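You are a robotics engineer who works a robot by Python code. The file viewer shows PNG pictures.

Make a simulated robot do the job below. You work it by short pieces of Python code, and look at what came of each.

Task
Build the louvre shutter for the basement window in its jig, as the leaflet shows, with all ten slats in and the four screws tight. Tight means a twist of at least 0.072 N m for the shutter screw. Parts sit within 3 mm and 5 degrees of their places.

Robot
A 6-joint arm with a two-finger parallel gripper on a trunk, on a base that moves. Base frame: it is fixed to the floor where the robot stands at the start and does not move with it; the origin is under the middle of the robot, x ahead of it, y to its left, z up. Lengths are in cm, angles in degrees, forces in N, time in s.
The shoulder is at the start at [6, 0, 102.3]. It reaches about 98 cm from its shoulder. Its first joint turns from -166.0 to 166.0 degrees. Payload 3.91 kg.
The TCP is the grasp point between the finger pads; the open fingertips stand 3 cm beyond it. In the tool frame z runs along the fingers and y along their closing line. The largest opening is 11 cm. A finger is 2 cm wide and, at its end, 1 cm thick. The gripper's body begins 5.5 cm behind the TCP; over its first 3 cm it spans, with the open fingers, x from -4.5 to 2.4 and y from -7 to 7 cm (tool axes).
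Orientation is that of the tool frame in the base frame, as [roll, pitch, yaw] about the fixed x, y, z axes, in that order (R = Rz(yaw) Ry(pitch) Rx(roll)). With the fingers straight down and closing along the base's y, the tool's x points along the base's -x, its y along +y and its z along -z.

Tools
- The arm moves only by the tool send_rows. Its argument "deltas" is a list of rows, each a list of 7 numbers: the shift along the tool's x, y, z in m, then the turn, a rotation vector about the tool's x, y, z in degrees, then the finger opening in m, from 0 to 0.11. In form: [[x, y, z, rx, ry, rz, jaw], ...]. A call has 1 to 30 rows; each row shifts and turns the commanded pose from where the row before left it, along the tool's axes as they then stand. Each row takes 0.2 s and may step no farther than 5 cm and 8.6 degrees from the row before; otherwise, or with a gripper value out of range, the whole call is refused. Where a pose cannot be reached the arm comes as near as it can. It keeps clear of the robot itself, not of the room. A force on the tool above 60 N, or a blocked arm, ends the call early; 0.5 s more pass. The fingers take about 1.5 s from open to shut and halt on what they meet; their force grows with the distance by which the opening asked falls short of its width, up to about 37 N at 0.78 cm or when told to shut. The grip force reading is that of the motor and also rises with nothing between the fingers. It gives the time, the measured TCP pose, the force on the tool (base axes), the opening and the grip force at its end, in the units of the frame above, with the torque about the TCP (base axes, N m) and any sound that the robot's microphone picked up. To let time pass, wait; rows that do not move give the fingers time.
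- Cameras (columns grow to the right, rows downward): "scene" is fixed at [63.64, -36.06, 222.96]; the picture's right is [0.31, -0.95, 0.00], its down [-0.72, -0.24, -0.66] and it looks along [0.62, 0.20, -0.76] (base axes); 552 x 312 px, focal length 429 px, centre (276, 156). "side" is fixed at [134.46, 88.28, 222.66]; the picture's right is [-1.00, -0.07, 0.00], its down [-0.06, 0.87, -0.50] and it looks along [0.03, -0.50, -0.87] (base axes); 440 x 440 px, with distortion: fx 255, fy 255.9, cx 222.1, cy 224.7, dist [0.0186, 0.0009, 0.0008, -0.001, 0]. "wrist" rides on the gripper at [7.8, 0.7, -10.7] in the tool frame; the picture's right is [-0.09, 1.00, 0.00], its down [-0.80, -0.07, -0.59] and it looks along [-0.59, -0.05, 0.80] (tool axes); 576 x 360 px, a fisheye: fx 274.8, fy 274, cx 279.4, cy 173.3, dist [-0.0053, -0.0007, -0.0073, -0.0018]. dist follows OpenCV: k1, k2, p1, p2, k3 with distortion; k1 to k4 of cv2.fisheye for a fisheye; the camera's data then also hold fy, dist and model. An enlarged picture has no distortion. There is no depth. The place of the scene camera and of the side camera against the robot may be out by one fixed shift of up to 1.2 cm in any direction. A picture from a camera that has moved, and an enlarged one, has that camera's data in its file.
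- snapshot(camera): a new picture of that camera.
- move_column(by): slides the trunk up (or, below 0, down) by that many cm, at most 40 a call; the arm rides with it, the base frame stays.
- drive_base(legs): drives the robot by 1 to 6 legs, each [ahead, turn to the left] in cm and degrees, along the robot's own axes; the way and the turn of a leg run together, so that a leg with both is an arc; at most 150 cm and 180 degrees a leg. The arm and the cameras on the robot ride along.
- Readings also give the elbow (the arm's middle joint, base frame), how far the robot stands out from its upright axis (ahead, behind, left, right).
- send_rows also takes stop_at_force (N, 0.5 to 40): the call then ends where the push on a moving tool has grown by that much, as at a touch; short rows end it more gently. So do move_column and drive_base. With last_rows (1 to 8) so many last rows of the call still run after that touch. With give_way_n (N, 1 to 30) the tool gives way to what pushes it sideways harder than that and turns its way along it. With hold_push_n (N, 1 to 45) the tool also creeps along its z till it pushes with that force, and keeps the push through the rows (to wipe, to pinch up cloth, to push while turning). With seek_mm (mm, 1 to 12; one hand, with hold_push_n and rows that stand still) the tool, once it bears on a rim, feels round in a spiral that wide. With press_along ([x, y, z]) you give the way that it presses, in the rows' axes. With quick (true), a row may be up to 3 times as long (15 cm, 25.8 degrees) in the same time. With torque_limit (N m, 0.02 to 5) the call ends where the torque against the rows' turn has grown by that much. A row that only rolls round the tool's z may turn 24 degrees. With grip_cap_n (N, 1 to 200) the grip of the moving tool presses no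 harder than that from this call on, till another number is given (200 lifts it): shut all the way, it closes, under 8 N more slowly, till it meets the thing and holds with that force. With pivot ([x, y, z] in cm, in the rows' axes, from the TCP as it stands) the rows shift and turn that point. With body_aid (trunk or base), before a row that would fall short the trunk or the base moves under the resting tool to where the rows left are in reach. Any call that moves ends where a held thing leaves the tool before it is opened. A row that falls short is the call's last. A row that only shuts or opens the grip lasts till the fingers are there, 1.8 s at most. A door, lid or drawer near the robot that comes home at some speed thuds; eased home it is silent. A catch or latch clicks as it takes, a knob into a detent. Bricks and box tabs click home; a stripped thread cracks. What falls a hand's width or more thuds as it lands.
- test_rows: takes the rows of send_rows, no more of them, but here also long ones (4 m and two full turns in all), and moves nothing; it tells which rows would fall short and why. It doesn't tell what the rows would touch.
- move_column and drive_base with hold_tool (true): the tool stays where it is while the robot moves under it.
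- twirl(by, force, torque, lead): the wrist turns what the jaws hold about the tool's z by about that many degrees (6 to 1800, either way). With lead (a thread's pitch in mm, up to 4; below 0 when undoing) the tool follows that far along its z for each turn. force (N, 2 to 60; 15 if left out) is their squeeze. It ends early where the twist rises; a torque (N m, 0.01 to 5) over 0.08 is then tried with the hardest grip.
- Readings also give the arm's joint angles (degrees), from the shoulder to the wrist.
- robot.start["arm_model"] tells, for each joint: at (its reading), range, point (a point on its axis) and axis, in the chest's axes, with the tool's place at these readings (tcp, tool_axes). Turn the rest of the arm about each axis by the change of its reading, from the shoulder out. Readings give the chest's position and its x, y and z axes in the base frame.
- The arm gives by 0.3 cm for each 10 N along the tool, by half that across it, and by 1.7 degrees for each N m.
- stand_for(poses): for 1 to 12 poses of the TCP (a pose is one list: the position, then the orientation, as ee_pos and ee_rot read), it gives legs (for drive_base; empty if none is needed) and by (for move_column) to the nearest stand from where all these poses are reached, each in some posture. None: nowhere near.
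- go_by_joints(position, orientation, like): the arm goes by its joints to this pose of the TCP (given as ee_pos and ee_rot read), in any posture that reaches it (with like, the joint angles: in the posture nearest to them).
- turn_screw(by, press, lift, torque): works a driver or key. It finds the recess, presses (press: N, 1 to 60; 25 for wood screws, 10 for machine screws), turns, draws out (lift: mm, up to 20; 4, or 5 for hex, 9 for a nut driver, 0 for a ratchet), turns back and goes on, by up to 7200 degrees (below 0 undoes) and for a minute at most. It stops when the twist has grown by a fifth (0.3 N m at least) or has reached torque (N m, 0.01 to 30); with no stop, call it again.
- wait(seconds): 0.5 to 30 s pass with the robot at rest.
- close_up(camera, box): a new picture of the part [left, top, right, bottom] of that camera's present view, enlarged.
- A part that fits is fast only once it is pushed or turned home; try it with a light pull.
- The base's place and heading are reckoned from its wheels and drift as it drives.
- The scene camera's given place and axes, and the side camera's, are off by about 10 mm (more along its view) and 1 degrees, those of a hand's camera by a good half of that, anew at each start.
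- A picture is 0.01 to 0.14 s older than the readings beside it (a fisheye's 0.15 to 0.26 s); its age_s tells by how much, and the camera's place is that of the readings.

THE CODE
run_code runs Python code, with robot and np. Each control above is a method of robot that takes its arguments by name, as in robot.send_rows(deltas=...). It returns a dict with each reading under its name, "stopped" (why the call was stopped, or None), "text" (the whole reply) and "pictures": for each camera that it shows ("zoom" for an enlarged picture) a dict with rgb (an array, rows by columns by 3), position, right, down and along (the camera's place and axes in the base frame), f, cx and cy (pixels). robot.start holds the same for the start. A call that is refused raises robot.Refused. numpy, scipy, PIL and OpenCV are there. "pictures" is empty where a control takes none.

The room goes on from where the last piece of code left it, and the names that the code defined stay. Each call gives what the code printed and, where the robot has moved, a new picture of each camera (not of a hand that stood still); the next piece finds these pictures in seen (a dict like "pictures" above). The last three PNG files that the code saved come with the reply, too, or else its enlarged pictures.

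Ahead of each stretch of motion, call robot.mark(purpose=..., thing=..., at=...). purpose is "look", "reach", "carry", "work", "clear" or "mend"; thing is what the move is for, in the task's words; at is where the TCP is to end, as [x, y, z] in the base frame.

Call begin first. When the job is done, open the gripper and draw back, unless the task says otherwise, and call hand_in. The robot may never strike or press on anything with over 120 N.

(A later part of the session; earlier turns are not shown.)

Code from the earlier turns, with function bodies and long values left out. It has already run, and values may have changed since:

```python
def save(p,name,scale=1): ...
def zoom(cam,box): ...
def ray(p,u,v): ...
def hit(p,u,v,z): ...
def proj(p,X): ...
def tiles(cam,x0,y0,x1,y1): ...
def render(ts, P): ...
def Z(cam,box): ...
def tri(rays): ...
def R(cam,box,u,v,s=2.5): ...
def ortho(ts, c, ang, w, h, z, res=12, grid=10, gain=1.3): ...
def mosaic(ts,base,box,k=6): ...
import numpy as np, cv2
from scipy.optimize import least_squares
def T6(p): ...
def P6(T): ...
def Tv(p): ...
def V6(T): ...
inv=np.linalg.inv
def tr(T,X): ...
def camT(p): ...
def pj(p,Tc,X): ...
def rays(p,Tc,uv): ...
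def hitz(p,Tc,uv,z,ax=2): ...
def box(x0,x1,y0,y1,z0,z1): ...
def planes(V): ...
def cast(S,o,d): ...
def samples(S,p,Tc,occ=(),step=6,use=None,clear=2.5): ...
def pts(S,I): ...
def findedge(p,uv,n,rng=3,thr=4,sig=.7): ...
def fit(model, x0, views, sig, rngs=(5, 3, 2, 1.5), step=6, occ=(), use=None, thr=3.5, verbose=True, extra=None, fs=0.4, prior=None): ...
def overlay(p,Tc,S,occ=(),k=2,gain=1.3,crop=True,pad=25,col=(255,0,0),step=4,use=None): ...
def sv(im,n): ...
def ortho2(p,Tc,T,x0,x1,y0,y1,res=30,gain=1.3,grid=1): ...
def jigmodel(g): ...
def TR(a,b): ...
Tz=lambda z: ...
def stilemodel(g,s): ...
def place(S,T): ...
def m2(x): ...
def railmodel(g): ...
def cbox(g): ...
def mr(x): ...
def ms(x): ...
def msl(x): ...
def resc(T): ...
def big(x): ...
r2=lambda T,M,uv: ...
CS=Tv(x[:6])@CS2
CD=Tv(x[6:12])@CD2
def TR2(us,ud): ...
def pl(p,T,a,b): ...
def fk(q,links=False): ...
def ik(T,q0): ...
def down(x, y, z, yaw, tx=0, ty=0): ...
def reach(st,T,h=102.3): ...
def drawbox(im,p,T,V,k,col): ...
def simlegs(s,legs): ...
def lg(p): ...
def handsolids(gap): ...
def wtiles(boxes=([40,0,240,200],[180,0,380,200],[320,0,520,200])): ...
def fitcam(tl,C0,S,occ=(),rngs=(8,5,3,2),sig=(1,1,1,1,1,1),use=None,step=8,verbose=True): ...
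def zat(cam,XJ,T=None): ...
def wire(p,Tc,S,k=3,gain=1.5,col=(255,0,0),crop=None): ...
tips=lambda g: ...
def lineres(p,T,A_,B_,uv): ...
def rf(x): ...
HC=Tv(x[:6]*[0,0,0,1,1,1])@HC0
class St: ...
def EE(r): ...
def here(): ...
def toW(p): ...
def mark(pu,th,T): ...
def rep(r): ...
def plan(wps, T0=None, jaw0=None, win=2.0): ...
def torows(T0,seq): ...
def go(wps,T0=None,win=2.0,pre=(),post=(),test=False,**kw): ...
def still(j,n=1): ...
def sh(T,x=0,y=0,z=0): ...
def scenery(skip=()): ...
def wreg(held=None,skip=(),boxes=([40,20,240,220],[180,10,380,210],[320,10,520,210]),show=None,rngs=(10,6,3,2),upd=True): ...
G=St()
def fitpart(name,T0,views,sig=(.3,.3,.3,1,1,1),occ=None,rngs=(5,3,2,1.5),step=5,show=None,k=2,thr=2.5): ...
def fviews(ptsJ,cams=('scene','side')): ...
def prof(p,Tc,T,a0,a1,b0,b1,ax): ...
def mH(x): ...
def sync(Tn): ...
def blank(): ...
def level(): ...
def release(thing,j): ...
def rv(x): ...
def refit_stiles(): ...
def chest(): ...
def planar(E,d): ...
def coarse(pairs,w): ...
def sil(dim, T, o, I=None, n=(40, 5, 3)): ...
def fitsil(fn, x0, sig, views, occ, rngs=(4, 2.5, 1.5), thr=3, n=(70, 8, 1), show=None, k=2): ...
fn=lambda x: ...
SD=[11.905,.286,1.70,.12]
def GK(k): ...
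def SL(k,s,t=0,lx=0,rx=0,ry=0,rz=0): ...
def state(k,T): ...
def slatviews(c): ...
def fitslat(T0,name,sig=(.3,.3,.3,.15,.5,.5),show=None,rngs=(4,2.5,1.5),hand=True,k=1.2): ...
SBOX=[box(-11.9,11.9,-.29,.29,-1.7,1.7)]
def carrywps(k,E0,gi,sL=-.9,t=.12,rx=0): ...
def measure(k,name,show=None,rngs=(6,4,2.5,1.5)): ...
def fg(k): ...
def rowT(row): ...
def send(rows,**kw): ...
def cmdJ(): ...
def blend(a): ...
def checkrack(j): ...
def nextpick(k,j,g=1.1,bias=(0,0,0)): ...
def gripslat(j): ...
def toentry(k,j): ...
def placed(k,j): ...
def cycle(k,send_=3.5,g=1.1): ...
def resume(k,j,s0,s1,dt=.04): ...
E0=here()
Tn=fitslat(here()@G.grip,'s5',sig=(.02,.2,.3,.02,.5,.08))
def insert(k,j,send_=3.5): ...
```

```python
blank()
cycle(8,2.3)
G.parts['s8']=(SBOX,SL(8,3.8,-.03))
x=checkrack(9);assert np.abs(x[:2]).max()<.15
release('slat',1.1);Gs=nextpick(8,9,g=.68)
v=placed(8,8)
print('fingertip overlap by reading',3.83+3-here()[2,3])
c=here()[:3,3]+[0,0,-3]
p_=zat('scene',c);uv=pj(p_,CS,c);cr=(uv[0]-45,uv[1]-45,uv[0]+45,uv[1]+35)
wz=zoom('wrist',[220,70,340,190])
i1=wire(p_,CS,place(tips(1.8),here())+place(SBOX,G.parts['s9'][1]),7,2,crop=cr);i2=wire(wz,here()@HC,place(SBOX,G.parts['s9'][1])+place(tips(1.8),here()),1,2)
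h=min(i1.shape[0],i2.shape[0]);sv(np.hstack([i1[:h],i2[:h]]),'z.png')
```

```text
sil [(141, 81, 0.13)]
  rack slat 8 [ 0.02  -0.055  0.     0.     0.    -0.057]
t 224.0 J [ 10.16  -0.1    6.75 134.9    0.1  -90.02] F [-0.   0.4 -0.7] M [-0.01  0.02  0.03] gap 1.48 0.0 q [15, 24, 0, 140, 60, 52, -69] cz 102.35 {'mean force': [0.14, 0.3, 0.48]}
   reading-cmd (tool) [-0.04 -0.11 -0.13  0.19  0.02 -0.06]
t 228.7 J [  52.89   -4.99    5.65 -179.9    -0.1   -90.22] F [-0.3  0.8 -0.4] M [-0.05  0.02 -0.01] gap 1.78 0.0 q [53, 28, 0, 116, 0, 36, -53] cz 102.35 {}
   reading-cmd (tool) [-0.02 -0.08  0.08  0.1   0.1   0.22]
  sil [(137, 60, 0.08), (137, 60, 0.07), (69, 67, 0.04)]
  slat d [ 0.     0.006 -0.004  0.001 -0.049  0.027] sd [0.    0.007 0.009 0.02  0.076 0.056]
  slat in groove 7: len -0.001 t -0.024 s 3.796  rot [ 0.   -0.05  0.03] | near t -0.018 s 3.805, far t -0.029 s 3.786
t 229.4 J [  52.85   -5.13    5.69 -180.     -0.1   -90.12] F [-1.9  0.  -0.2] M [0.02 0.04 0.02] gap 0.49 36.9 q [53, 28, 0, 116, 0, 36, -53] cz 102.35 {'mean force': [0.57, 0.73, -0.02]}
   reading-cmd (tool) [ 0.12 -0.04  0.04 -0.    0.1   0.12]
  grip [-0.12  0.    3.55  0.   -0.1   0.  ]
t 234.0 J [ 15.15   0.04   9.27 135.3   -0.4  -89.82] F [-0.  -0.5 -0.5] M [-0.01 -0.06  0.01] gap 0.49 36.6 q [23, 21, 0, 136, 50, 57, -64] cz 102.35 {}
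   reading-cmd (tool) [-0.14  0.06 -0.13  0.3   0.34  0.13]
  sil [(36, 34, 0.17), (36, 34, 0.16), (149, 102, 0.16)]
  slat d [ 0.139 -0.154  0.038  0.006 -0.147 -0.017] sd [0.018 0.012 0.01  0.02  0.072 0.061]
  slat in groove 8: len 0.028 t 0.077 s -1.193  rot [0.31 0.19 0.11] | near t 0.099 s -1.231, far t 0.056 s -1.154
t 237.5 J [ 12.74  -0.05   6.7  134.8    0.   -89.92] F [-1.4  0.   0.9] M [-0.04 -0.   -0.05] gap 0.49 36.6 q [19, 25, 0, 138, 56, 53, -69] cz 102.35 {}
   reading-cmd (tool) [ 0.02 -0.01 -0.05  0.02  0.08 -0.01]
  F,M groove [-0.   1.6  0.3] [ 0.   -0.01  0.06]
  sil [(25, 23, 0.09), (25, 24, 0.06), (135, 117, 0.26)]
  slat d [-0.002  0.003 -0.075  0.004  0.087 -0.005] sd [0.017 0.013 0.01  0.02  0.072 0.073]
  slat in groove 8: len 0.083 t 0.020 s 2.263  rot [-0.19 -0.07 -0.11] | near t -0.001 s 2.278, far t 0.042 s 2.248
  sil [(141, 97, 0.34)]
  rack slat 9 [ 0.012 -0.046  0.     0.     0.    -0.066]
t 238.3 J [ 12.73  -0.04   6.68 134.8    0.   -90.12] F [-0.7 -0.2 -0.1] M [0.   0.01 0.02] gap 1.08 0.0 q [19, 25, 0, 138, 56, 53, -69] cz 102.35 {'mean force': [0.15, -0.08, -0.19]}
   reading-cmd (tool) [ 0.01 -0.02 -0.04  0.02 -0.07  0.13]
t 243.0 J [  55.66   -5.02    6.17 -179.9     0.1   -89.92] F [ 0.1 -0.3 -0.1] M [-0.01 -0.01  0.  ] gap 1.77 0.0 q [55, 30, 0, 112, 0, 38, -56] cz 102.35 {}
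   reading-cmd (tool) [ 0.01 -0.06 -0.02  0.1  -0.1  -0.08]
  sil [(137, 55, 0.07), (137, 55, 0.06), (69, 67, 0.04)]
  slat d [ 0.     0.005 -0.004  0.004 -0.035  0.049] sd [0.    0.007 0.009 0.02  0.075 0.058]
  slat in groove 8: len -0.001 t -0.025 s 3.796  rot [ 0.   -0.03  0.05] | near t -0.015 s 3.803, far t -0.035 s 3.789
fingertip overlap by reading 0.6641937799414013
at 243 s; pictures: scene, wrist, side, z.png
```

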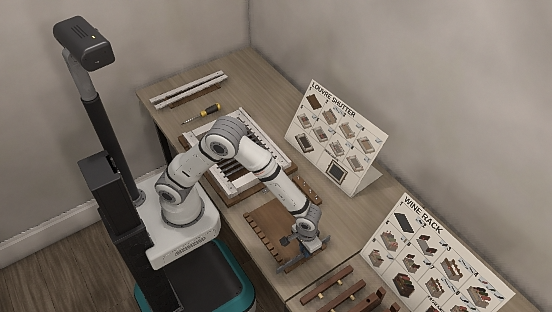

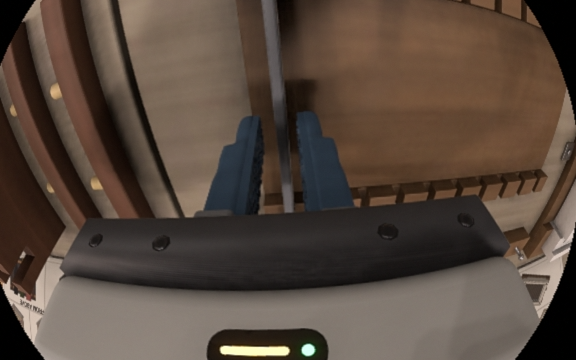

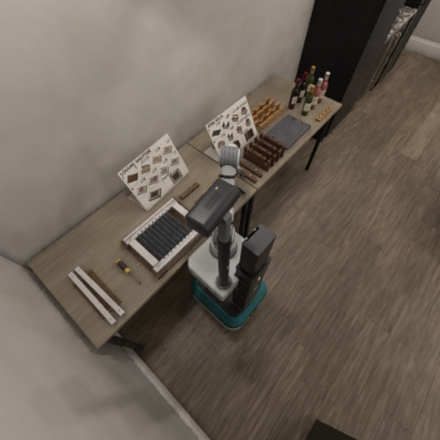

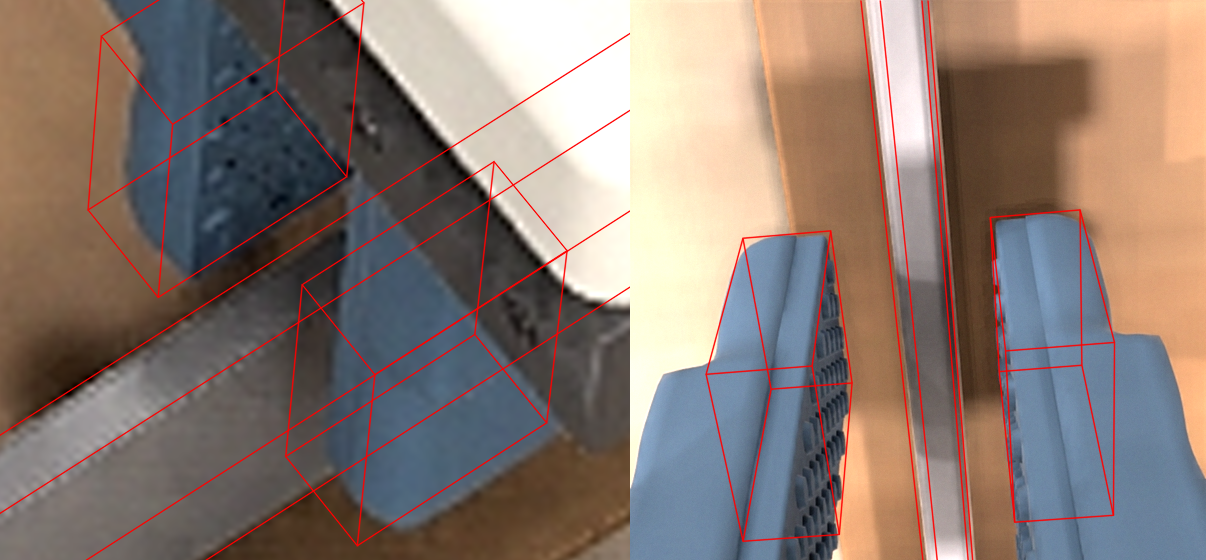

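```python
gripslat(9);gi=inv(G.grip);BE=8
mark('carry','slat',SL(9,.7,rx=BE)@gi);E0=cmdJ()
pre=SL(9,-3.6,.8,rx=BE)@gi
go([(sh(E0,z=4),0,1.6),(sh(E0,x=-2.5,z=7),0,2.6),(sh(pre,x=1.5,z=1.5),0,3.2,6.5),(pre,0,1.8),(SL(9,-1.1,.33,rx=BE)@gi,0,.9)],T0=E0)
Tn,v=measure(9,'s9')
c=Tn[:3,3];p_=zat('side',c);uv=pj(p_,CD,c);cr=(uv[0]-130,uv[1]-130,uv[0]+130,uv[1]+130)
Eh=Tn@T6([0,0,-(3.83+3-.66-2.135),0,0,0])
i1=wire(p_,CD,place(tips(.5),Eh)+place(SBOX,Tn),3,1.7,crop=cr)
p2=zat('scene',c+[0,-7,0]);uv=pj(p2,CS,c+[0,-9,0]);i2=wire(p2,CS,[],4.5,1.5,crop=(uv[0]-87,uv[1]-87,uv[0]+87,uv[1]+87));h=min(i1.shape[0],i2.shape[0]);sv(np.hstack([i1[:h],i2[:h]]),'z.png')
```

```text
t 243.7 J [  55.63   -5.05    6.13 -179.9     0.1   -89.92] F [-0.1 -0.8  0.5] M [ 0.04 -0.01  0.01] gap 0.5 36.8 q [55, 30, 0, 112, 0, 38, -56] cz 102.35 {'mean force': [0.09, 0.43, 0.08]}
   reading-cmd (tool) [ 0.04 -0.02  0.02  0.1  -0.1  -0.08]
  grip [-0.03  0.    3.99  0.    0.1   0.  ]
t 248.4 J [ 17.56  -0.05   9.97 143.     0.   -89.92] F [ 0.7 -0.3  0.2] M [-0.   -0.03  0.  ] gap 0.5 37.4 q [23, 17, 0, 135, 43, 53, -58] cz 102.35 {}
   reading-cmd (tool) [ 0.03 -0.08  0.05 -0.    0.17 -0.1 ]
  sil [(35, 34, 0.17), (35, 33, 0.19), (148, 45, 0.64)]
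  slat d [-0.089 -0.062  0.253 -0.006 -1.76   0.02 ] sd [0.029 0.012 0.018 0.02  0.128 0.066]
  slat in groove 9: len -0.097 t 0.145 s -0.819  rot [ 7.99 -1.58 -0.19] | near t 0.086 s -0.506, far t 0.205 s -1.132
at 248 s; pictures: scene, wrist, side, z.png
```

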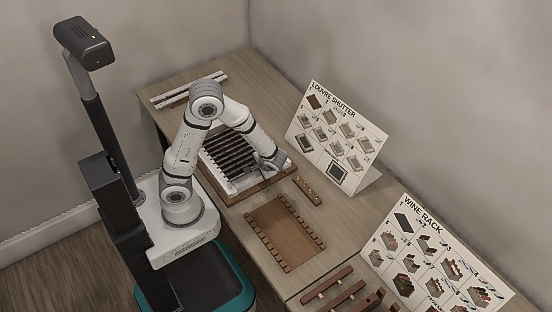

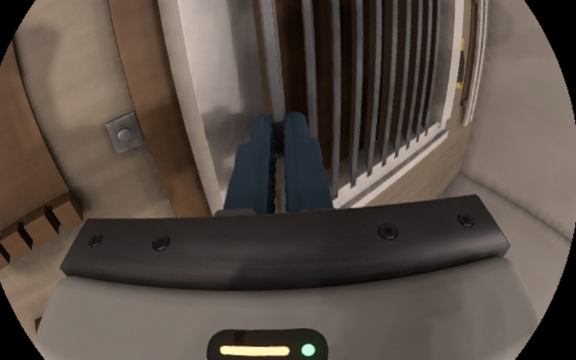

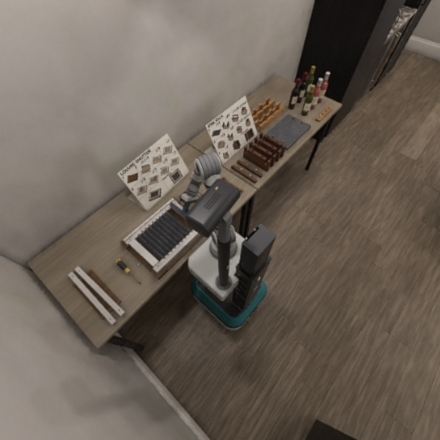

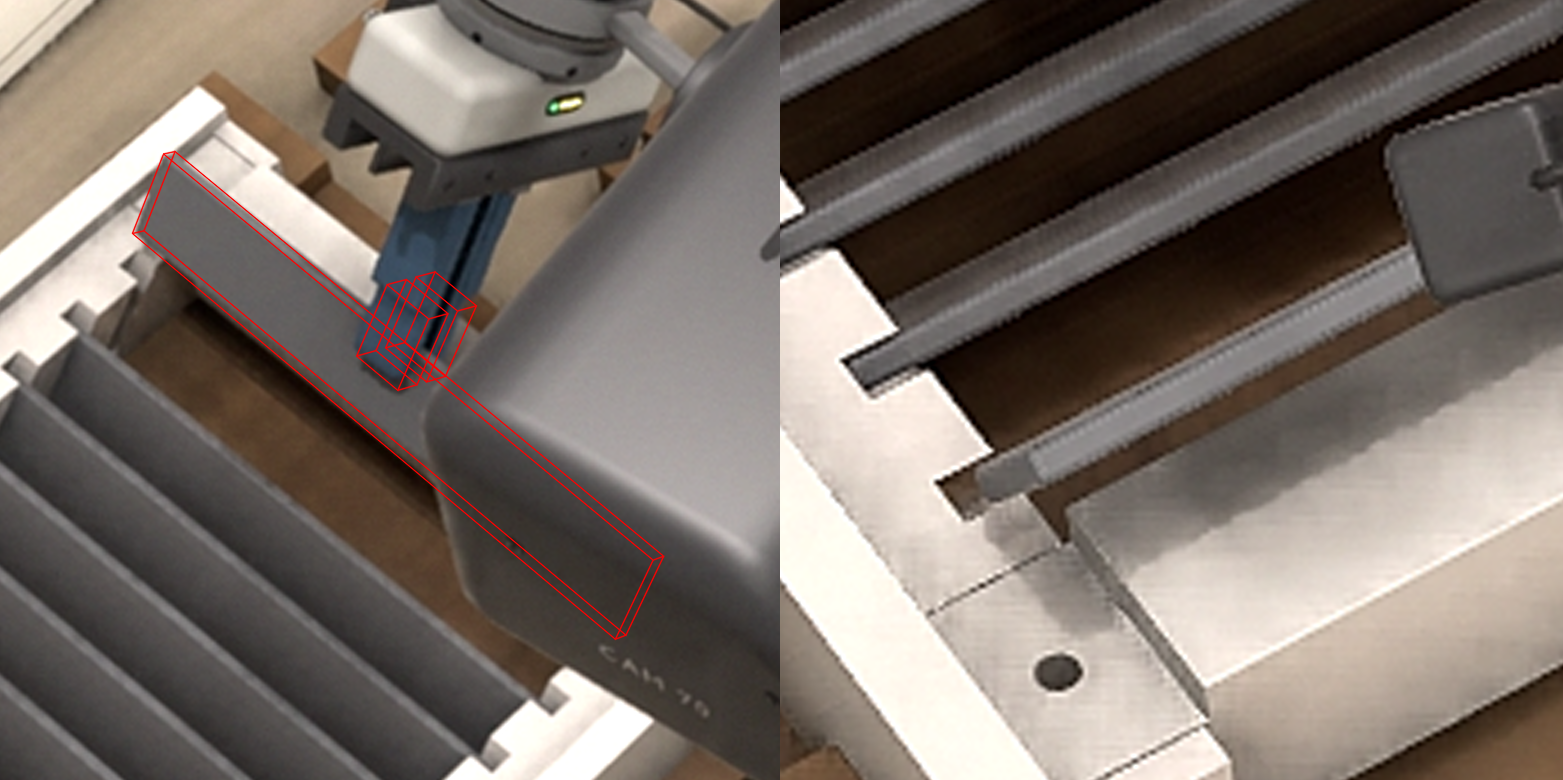

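```python
headocc=[box(10,24,-22,-1.5,12,12.2)]
o_=CD[:3,3];hb=lambda X:o_+(np.array(X,float)-o_)*.5
headocc=[np.array([hb(v) for v in box(8,30,-25,-2.2,6,6.3)])]
def fit9(T0,sig,rngs=(6,4,2.5,1.5),show=None):
    occ=scenery(('s9',))+place(handsolids(G.r['finger_gap'])+[box(-5.5,10.5,-5.5,5.5,-26,-8)],here())+headocc
    vs=fviews([T0[:3,3]+[0,-7,0]],('scene',))+fviews([T0[:3,3]],('side',))
    x,s=fitsil(lambda x:[(SD,T0@Tv(x))],np.zeros(6),sig,vs,occ,rngs=rngs,show=show,k=2);print('  d',x.round(3),'sd',s.round(3));return T0@Tv(x)
Tn=fit9(here()@G.grip0,(.3,.3,.3,.02,.2,.08),show='z.png');v=state(9,Tn)
Tn_=fit9(Tn,(.3,.3,.3,.02,1,.08),rngs=(2.5,1.5));state(9,Tn_)
```

```text
sil [(34, 33, 0.18), (84, 46, 0.16)]
  d [-0.065 -0.042 -0.058 -0.003 -0.127 -0.02 ] sd [0.028 0.014 0.025 0.02  0.147 0.07 ]
  slat in groove 9: len -0.026 t 0.209 s -1.123  rot [ 8.    0.05 -0.11] | near t 0.187 s -1.136, far t 0.231 s -1.111
  sil [(34, 33, 0.17), (85, 75, 0.14)]
  d [ 0.01   0.008 -0.056 -0.001  0.265 -0.033] sd [0.029 0.014 0.022 0.02  0.155 0.071]
  slat in groove 9: len -0.008 t 0.225 s -1.178  rot [ 8.    0.32 -0.13] | near t 0.204 s -1.244, far t 0.246 s -1.112
at 248 s; pictures: z.png
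```

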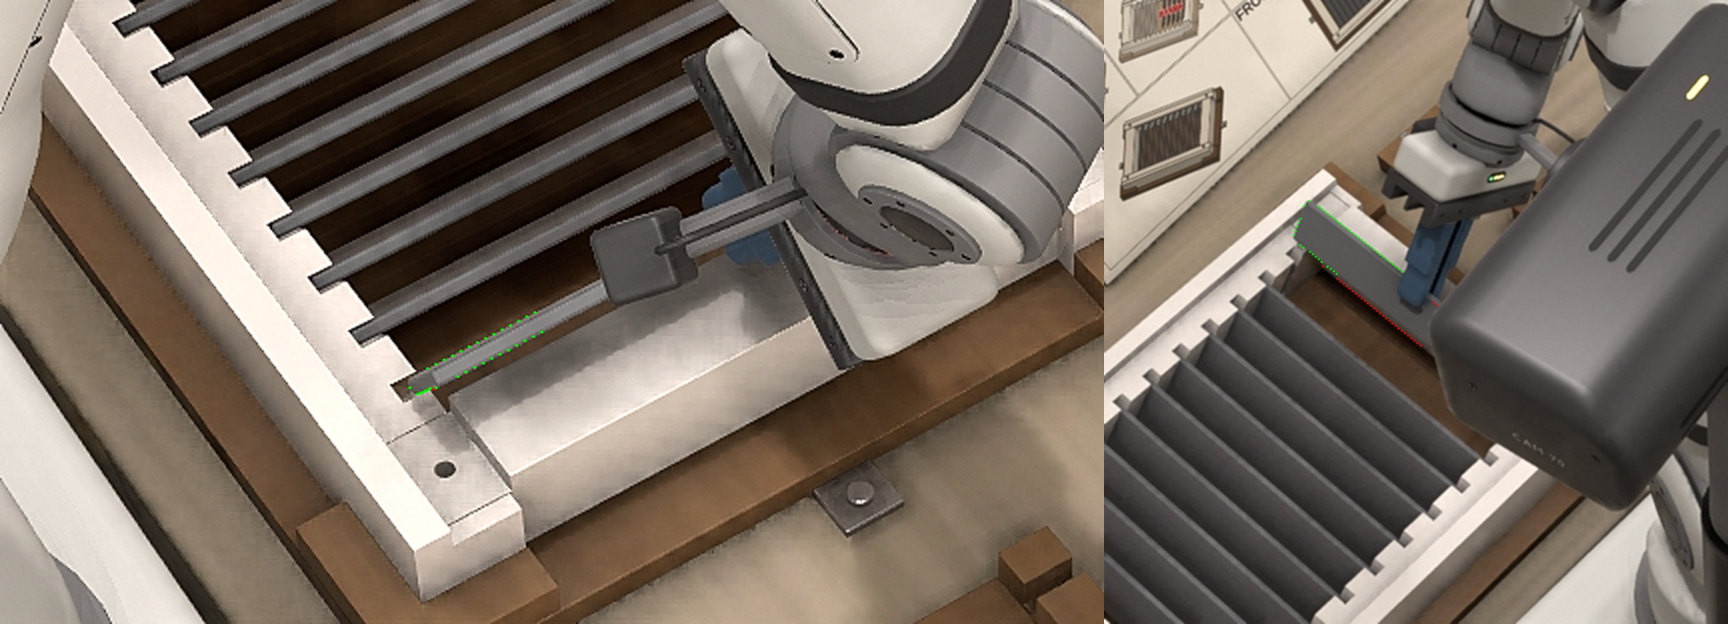

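```python
Tn=SL(9,-1.16,.22,-.015,8,.22,-.12);G.grip=inv(here())@Tn;gi=inv(G.grip)
S9=lambda s,t:SL(9,s,t,rx=BE)@gi
mark('work','slat',S9(.7,0))
r=go([(S9(-.55,.15),0,.25,.2),(S9(-.08,.11),0,.22),(S9(.1,-.08),0,.1),(S9(.5,-.08),0,.15),(S9(.72,-.05),0,.15)],win=1,stop_at_force=9);fg(9)
Tn=fit9(here()@G.grip,(.1,.2,.3,.02,.3,.08),rngs=(3,2,1.5),show='z.png');v=state(9,Tn)
print('lower fingertip corner',tr(Tn,[0,-1.25,-1.7+.68]))
```

```text
t 251.1 J [ 16.52  -0.08   8.63 143.2    0.3  -90.52] F [ 1.  -1.1  4.5] M [-0.04 -0.04  0.01] gap 0.5 36.8 q [22, 19, 0, 137, 46, 50, -60] cz 102.35 {}
   reading-cmd (tool) [ 0.03 -0.05 -0.15  0.2  -0.22  0.07]
  F,M groove [ 1.1  2.5 -3.9] [0.04 0.04 0.02]
  sil [(31, 30, 0.19), (81, 76, 0.11)]
  d [-0.027 -0.034  0.01  -0.     0.019 -0.035] sd [0.03  0.014 0.018 0.02  0.131 0.073]
  slat in groove 9: len -0.065 t -0.048 s 0.524  rot [ 8.2  -0.38  0.1 ] | near t -0.032 s 0.601, far t -0.063 s 0.446
lower fingertip corner [15.849  0.062  5.525]
at 251 s; pictures: scene, wrist, side, z.png
```

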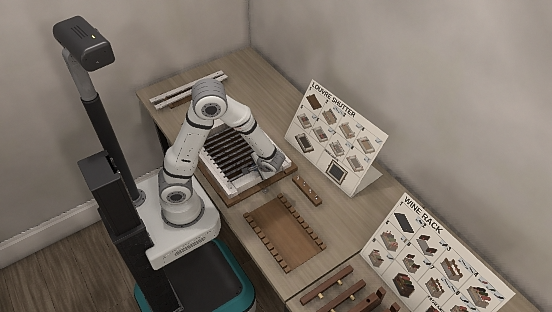

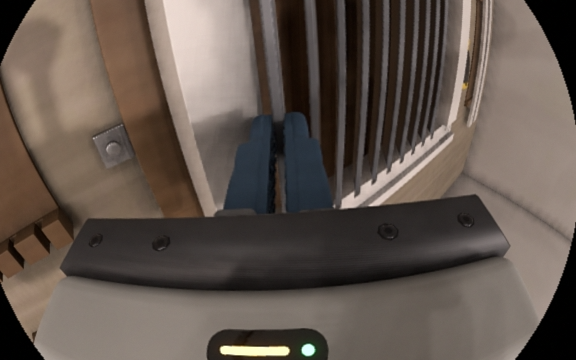

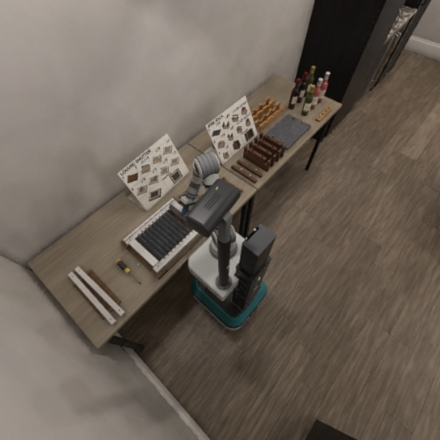

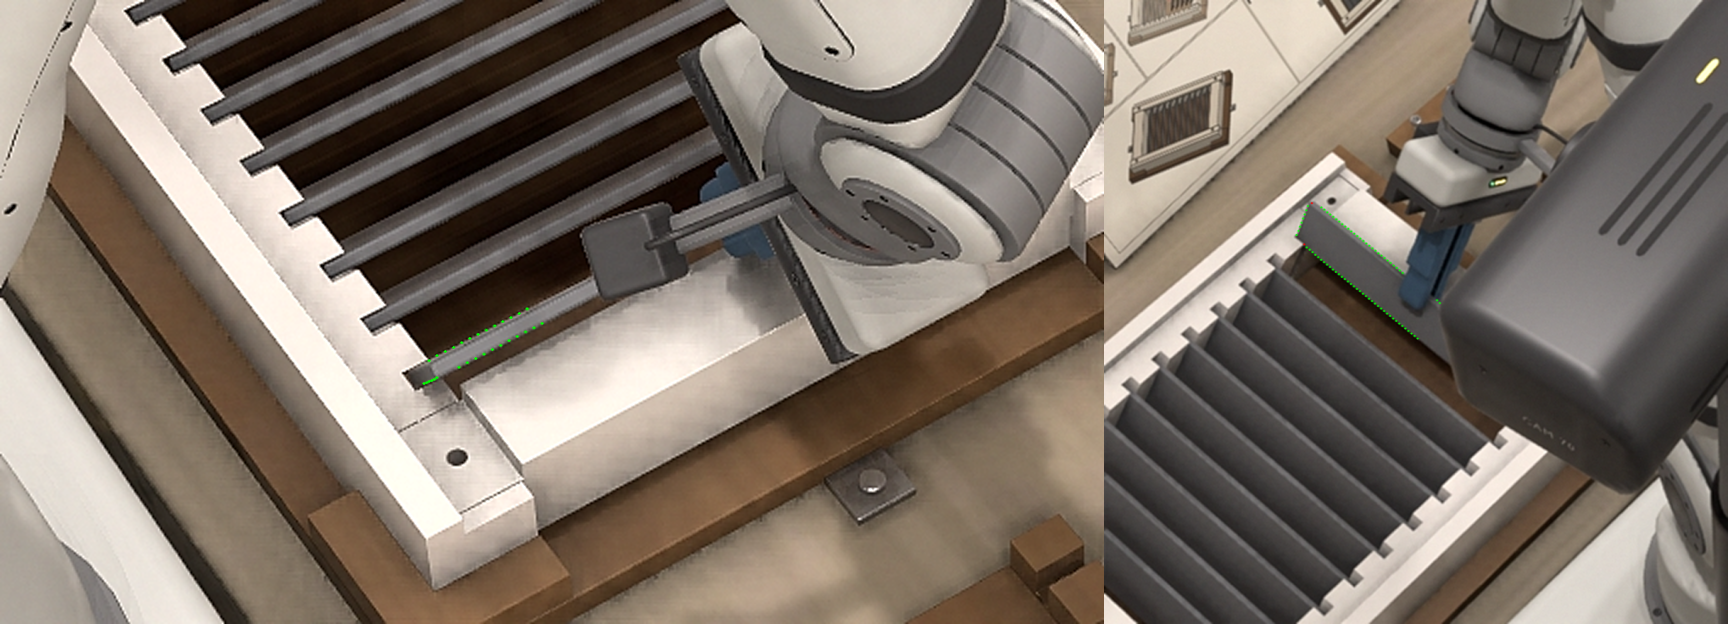

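```python
mark('clear','slat',here()@Tv([0,0,-3,0,0,0]))
r=send([[0,.0004,0,0,0,0,.0095]]+still(.95));fg(9)
c=SL(9,2)[:3,3];p_=zat('side',c);uv=pj(p_,CD,c);cr=(uv[0]-130,uv[1]-130,uv[0]+130,uv[1]+130)
def look9():
    p_=zat('side',c);i1=wire(p_,CD,[],2.4,1.7,crop=cr)
    p2=zat('scene',c+[0,-7,0]);uv=pj(p2,CS,c+[0,-9,0]);i2=wire(p2,CS,[],3.6,1.5,crop=(uv[0]-87,uv[1]-87,uv[0]+87,uv[1]+87));h=min(i1.shape[0],i2.shape[0]);sv(np.hstack([i1[:h],i2[:h]]),'z.png')
look9()
```

```text
t 252.5 J [ 16.43  -0.07   8.78 142.8    0.2  -90.42] F [-0.6 -0.9  7.1] M [-0.06  0.05 -0.02] gap 0.9 0.0 q [22, 19, 0, 137, 46, 51, -60] cz 102.35 {}
   reading-cmd (tool) [ 0.02  0.07 -0.22 -0.2  -0.08  0.05]
  F,M groove [ 0.9  5.4 -4.6] [-0.05  0.03  0.05]
at 253 s; pictures: scene, wrist, side, z.png
```

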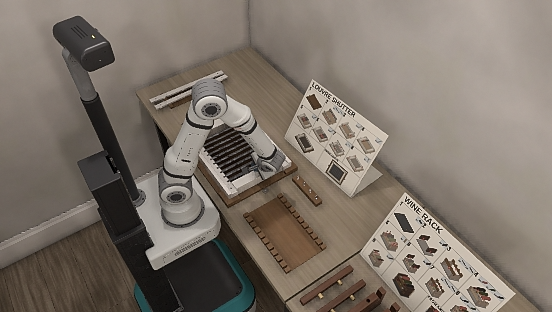

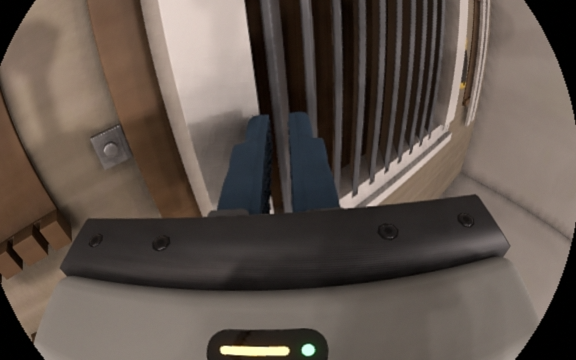

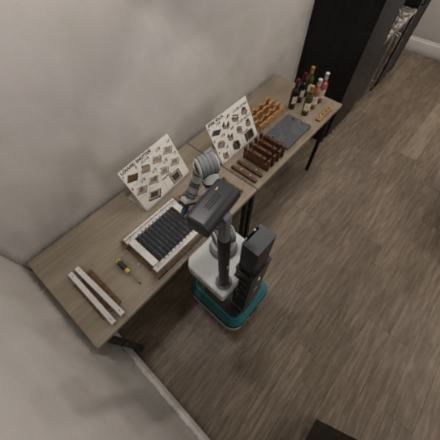

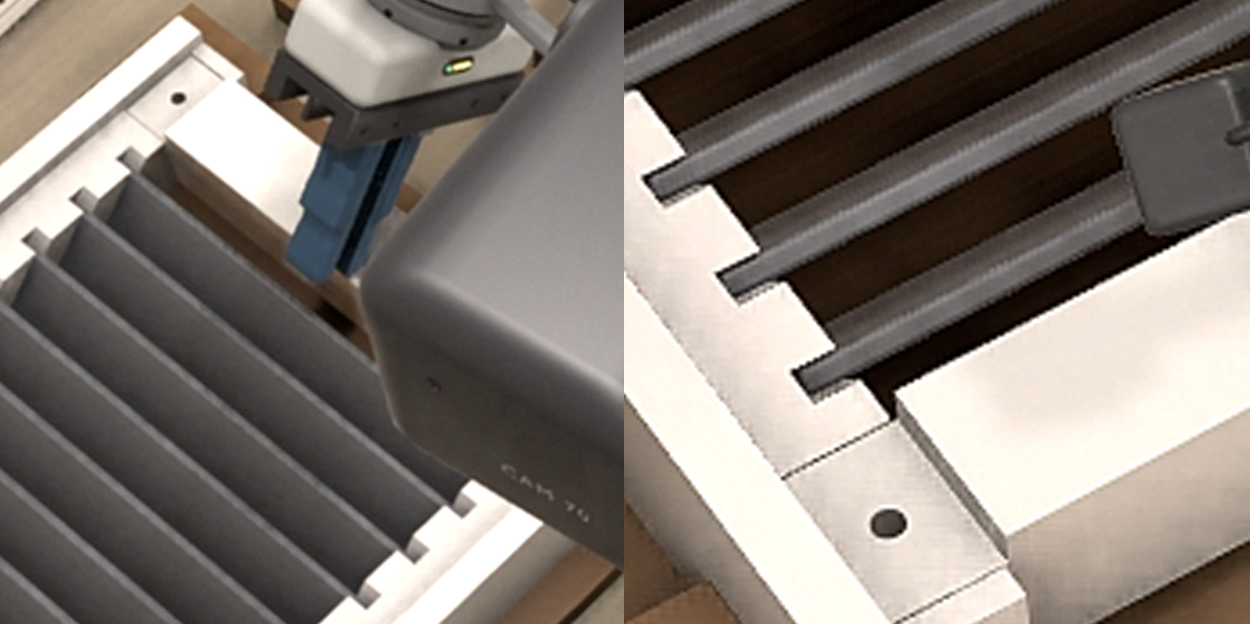

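```python
G.parts['s9']=(SBOX,SL(9,3.8,-.03))
def stripfit(n,T0=None,sig=(.3,.3,.1,0,0,.5),show=None,**kw):
    T0=G.parts[n][1] if T0 is None else T0
    return fitpart(n,T0,fviews([tr(T0,[-12,0,0]),tr(T0,[12,0,0])]),sig=sig,show=show,k=.8,**kw)
for n in('p1','p2'): G.parts[n]=(G.parts[n][0],stripfit(n))
E0=here();Tp=G.parts['p2'][1];Gp=Tp@down(0,0,.78-.4+3,180);print(P6(Gp))
up=E0@Tv([0,.25,-.8,0,0,0])
wps=[(up,.95,.6),(sh(E0,x=1,z=4.5),1.5,2),(down(0,0,14,-90,-20),3.7,3.4),(sh(Gp,x=3,z=8),3.7,3.6),(sh(Gp,z=5),3.7,2),(sh(Gp,z=2.2),3.7,1.2)]
go(wps,test=True)
mark('reach','cover strip',Gp)
go(wps)
G.cmd=EE(G.r)
for k in range(10):
    if k in(9,): placed(k,k)
E=wreg(rngs=(10,6,3,2),show='z.png',upd=False)
```

```text
(samples, inliers, med): [(232, 191, 0.18), (233, 189, 0.18), (84, 84, 0.06), (74, 74, 0.06)]
  part p1 d [-0.019 -0.021  0.015  0.     0.    -0.012] sd [0.011 0.004 0.005 0.    0.    0.013] -> [-52.017   3.006   0.875   0.      0.     90.002]
  (samples, inliers, med): [(236, 150, 0.18), (238, 145, 0.19), (81, 81, 0.05), (76, 76, 0.03)]
  part p2 d [-0.014 -0.025  0.027  0.     0.     0.001] sd [0.011 0.004 0.005 0.    0.    0.014] -> [-47.164   3.116   0.887   0.      0.     92.08 ]
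[-47.164   3.116   4.267 180.      0.    -87.92 ]
28 rows; every row is in reach
t 258.6 J [ -47.18    3.1     5.93 -179.7    -0.2   -88.02] F [ 0.8  0.3 -0.1] M [0.   0.03 0.  ] gap 3.69 0.1 q [-61, 60, 0, 53, 0, 68, 58] cz 102.35 {}
   reading-cmd (tool) [-0.06 -0.06  0.1   0.1   0.16  0.18]
  sil [(137, 133, 0.11), (137, 134, 0.12), (69, 47, 0.04)]
  slat d [ 0.    -0.009 -0.009  0.016  0.012  0.001] sd [0.    0.003 0.012 0.019 0.119 0.029]
  slat in groove 9: len 0.000 t -0.040 s 3.791  rot [0.02 0.01 0.  ] | near t -0.039 s 3.789, far t -0.040 s 3.794
  (samples, inliers, med): [(195, 99, 0.25), (282, 200, 0.41), (187, 161, 0.34)]
  wreg shift [-0.096 -0.124  0.158] turn [0.09 0.23 0.18] sd [0.004 0.014 0.01  0.039 0.011 0.013] -> [ -47.27    2.98    6.08 -179.93   -0.1   -87.84]
at 259 s; pictures: scene, wrist, side, z.png
```

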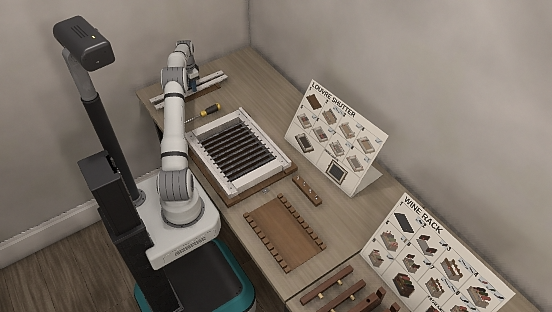

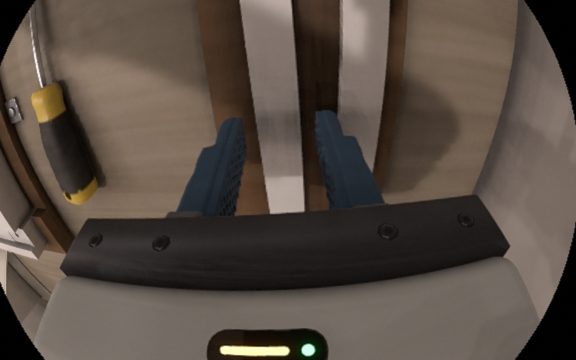

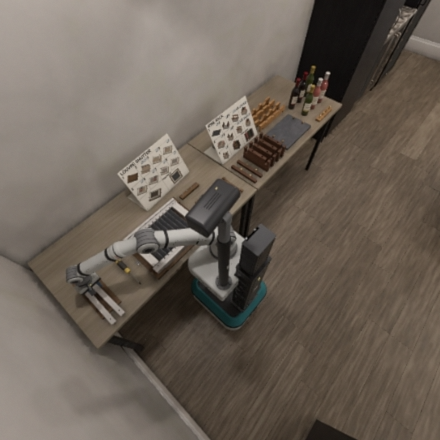

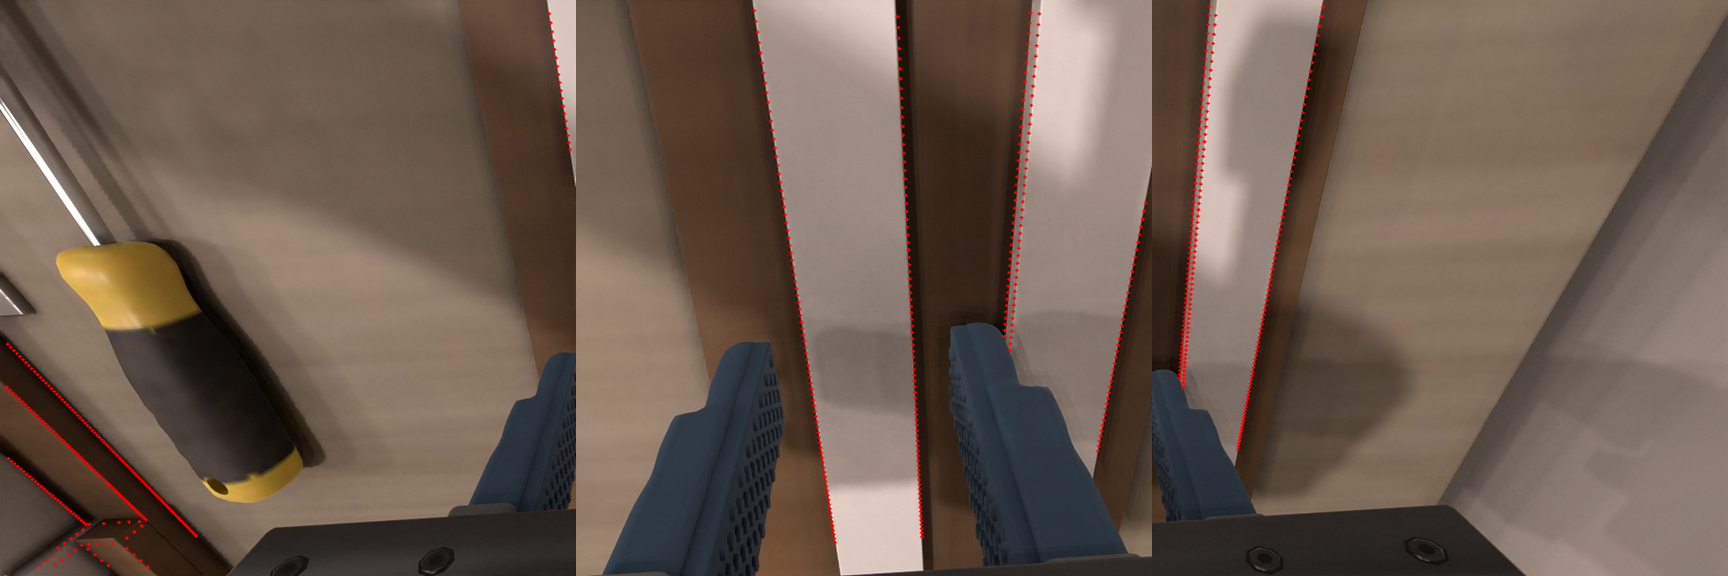

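```python
def fingercheck(E,gap,name='z.png',extra=()):
    c=tr(E,[0,0,2]);ims=[]
    for cam,Tc,hw,k in(('scene',CS,45,8),('side',CD,36,10)):
        p_=zat(cam,c);uv=pj(p_,Tc,c).round();ims.append(wire(p_,Tc,place(tips(gap),E)+list(extra),k,2,crop=(uv[0]-hw,uv[1]-hw*.8,uv[0]+hw,uv[1]+hw*.8)))
    h=min(i.shape[0] for i in ims);sv(np.hstack([i[:h] for i in ims]),name)
fingercheck(E,3.69)
```

```text
at 259 s; pictures: z.png
```

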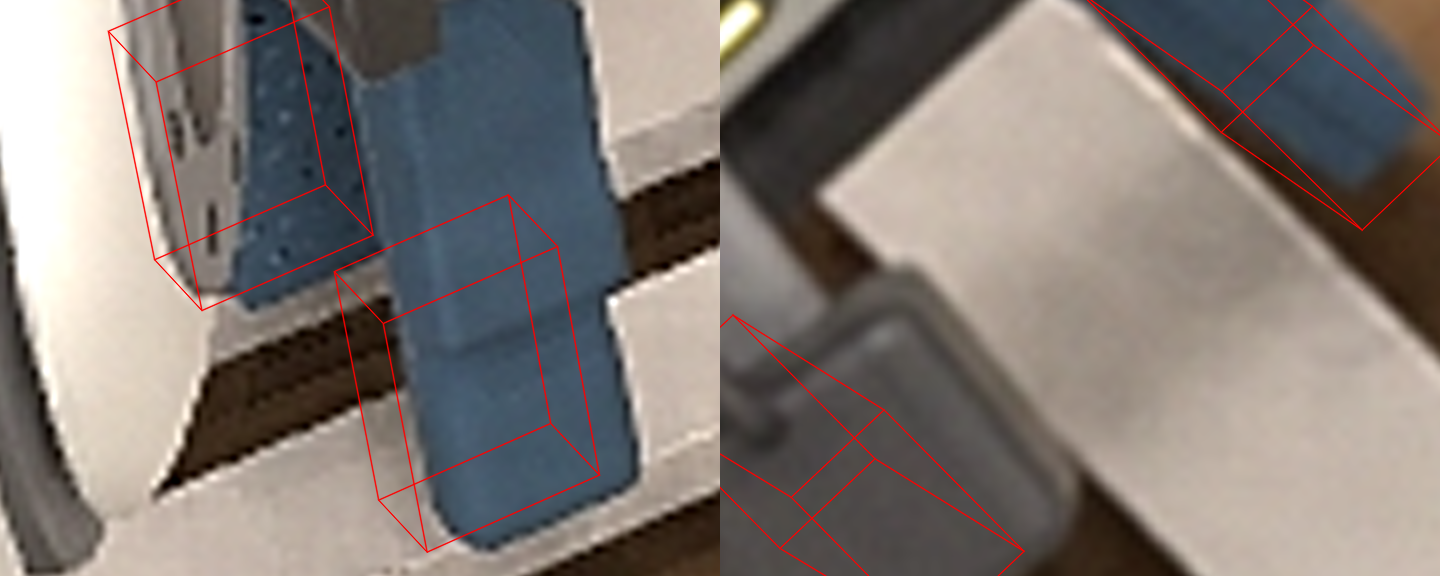

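```python
G.regs.pop()
def fingerpick(E,picks):
    c=tr(E,[0,0,2]);ob=[]
    for cam,Tc,hw,k,off in(('scene',CS,45,8,0),('side',CD,36,10,720)):
        p_=zat(cam,c);uv=pj(p_,Tc,c).round();o=np.array([int((uv[0]-hw)*k),int((uv[1]-hw*.8)*k)])
        for cm,X,q in picks:
            if cm==cam: ob.append((p_,Tc,X,(np.array(q)-[off,0]+o)/k))
    so=least_squares(lambda d:np.concatenate([pj(p_,Tc,tr(sh(E,*d),X))-q for p_,Tc,X,q in ob]),np.zeros(3));print(so.x,so.fun);return sh(E,*so.x)
g_=3.69/2+.03
E2=fingerpick(E,[('scene',[.95,g_,3],(246,313)),('side',[.95,-g_,3],(1355,190))]);print(P6(E2),P6(here()))
fingercheck(E2,3.69)
```

```text
[ 0.132  0.381 -0.161] [ 0.05  -0.059  0.062  0.056]
[ -47.142    3.357    5.923 -179.926   -0.098  -87.838] [ -47.178    3.1      5.926 -179.7     -0.2    -88.021]
at 259 s; pictures: z.png
```

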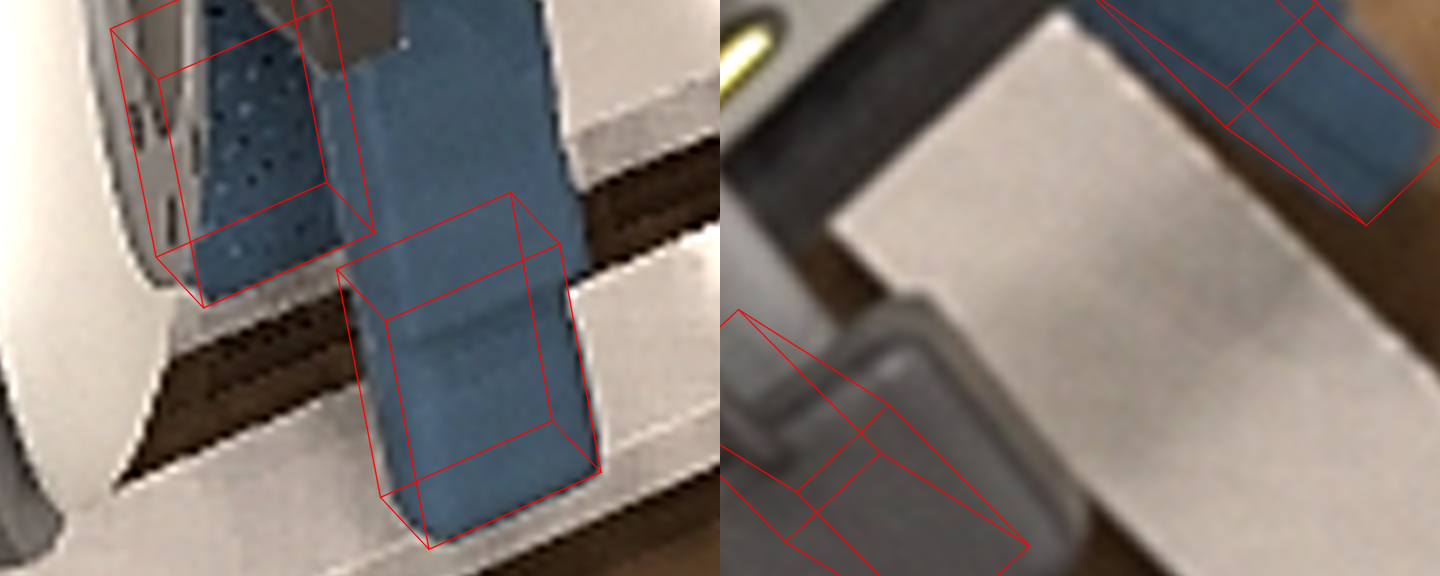

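```python
G.TWJ=EE(G.r)@inv(sh(here(),x=.02,y=.28))
r=go([(Gp,3.7,.7)],post=still(0),win=1.2);assert 2.3<r['finger_gap']<2.7
v=V6(inv(here())@Tp);print(v)
G.grip=inv(here())@Tp;G.grip[1,3]=0;gi=inv(G.grip)
PF=T6([-.02,12.335,4.50,0,0,0]);print(P6(PF@gi))
mark('carry','cover strip',PF@gi);E0=here()
wps=[(sh(E0,x=.5,z=4),0,1.8),(sh(E0,x=4,z=8.5),0,2.6),(sh(PF,x=-3,z=5)@gi,0,3.3,6),(sh(PF,z=4)@gi,0,1.8),(sh(PF,z=1.6)@gi,0,.9)]
go(wps,test=True)
go(wps)
Tn=stripfit('p2',here()@G.grip,sig=(.3,.3,.3,0,1,1),show='z.png')
```

```text
t 260.3 J [-47.25   3.24   4.43 179.9    0.1  -88.02] F [-1.1 -0.4  0. ] M [ 0.05 -0.02  0.02] gap 2.42 37.6 q [-61, 60, 0, 54, 0, 65, 58] cz 102.35 {}
   reading-cmd (tool) [-0.13  0.09 -0.16 -0.1  -0.1   0.1 ]
[   0.132   -0.092    3.539   -0.157 -179.9     -0.157]
[  0.106  12.329   8.039 179.9     0.1   179.9  ]
27 rows; every row is in reach
t 266.0 J [   0.04   12.38    9.56  179.6     0.3  -179.62] F [-0.1  0.  -0.7] M [-0.01  0.01  0.01] gap 2.42 37.3 q [-20, 24, 0, 114, 0, 41, 109] cz 102.35 {}
   reading-cmd (tool) [ 0.13  0.09 -0.01 -0.4  -0.09 -0.38]
  (samples, inliers, med): [(92, 90, 0.26), (132, 122, 0.27), (136, 136, 0.11), (133, 133, 0.19)]
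  part p2 d [ 0.229 -0.008  0.267  0.    -0.056 -0.121] sd [0.022 0.015 0.027 0.    0.048 0.029] -> [ 0.156 12.398  6.284  0.3   -0.256  0.359]
at 266 s; pictures: scene, wrist, side, z.png
```

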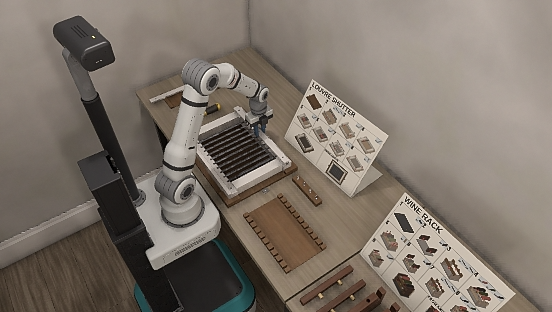

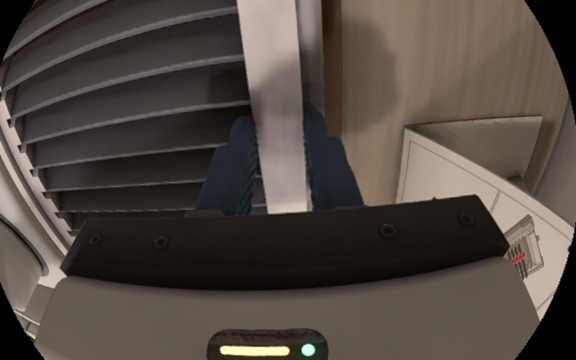

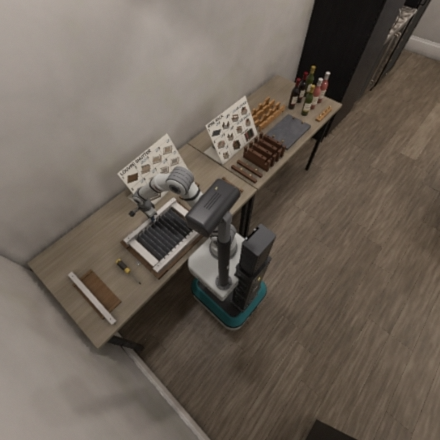

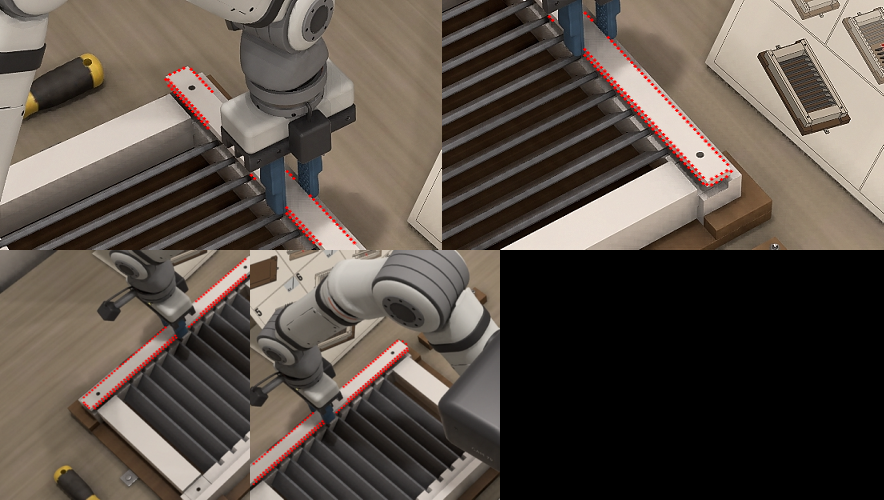

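```python
def holepx(p,Tc,X,rad=.27):
    uv=pj(p,Tc,np.array(X,float));sc_=p['f']/((np.array(X)-Tc[:3,3])@Tc[:3,2]);R_=int(sc_*(rad+.33))+2
    g=p['rgb'].astype(float).mean(2)
    for it in range(3):
        x0,y0=int(uv[0])-R_,int(uv[1])-R_;w=g[y0:y0+2*R_+1,x0:x0+2*R_+1];yy,xx=np.mgrid[y0:y0+2*R_+1,x0:x0+2*R_+1]+.5
        m=np.hypot(xx-uv[0],yy-uv[1])<=(R_ if it==0 else sc_*(rad+.17)+1);hi=np.percentile(w[m],75);lo=np.percentile(w[m],4)
        a=np.clip((hi-.25*(hi-lo)-w)/(.3*(hi-lo)),0,1)*m;uv=np.array([(a*xx).sum(),(a*yy).sum()])/a.sum()
    return uv,a.sum(),hi-lo
def hole3(X,cams=('scene','side')):
    rr=[];X=np.array(X,float)
    for c in cams:
        p=zat(c,X);Tc=CS if c=='scene' else CD;uv,a,con=holepx(p,Tc,X);rr.append((Tc[:3,3],rays(p,Tc,uv)))
    if len(rr)==2: P_,e=tri(rr)
    else: o,d=rr[0];P_=o+d*(X[2]-o[2])/d[2];e=[0]
    print('   hole',P_.round(3),'miss',round(e[0],3),'contrast',round(con));return P_
hs=[hole3(tr(Tn,[s_*17.2,0,.78])) for s_ in(-1,1)]
print(tr(inv(Tn),np.array(hs)))
print('rail holes near side');hole3([-17.26,-12.31,4.46]);hole3([17.13,-12.28,4.46],('scene',))
Eg=here();Eg[:3,3]=tr(Tn,[0.13,0,.78-.4+3])
fingercheck(Eg,2.45,extra=place(G.parts['p2'][0],Tn))
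```

```text
hole [-17.208  12.35    6.849] miss 0.024 contrast 112
   hole [17.202 12.615  6.896] miss 0.009 contrast 134
[[-17.362   0.063   0.642]
 [ 17.049   0.113   0.536]]
rail holes near side
   hole [-17.176 -11.917   3.896] miss 0.117 contrast 132
   hole [ 17.149 -12.264   4.46 ] miss 0 contrast 87
at 266 s; pictures: z.png
```

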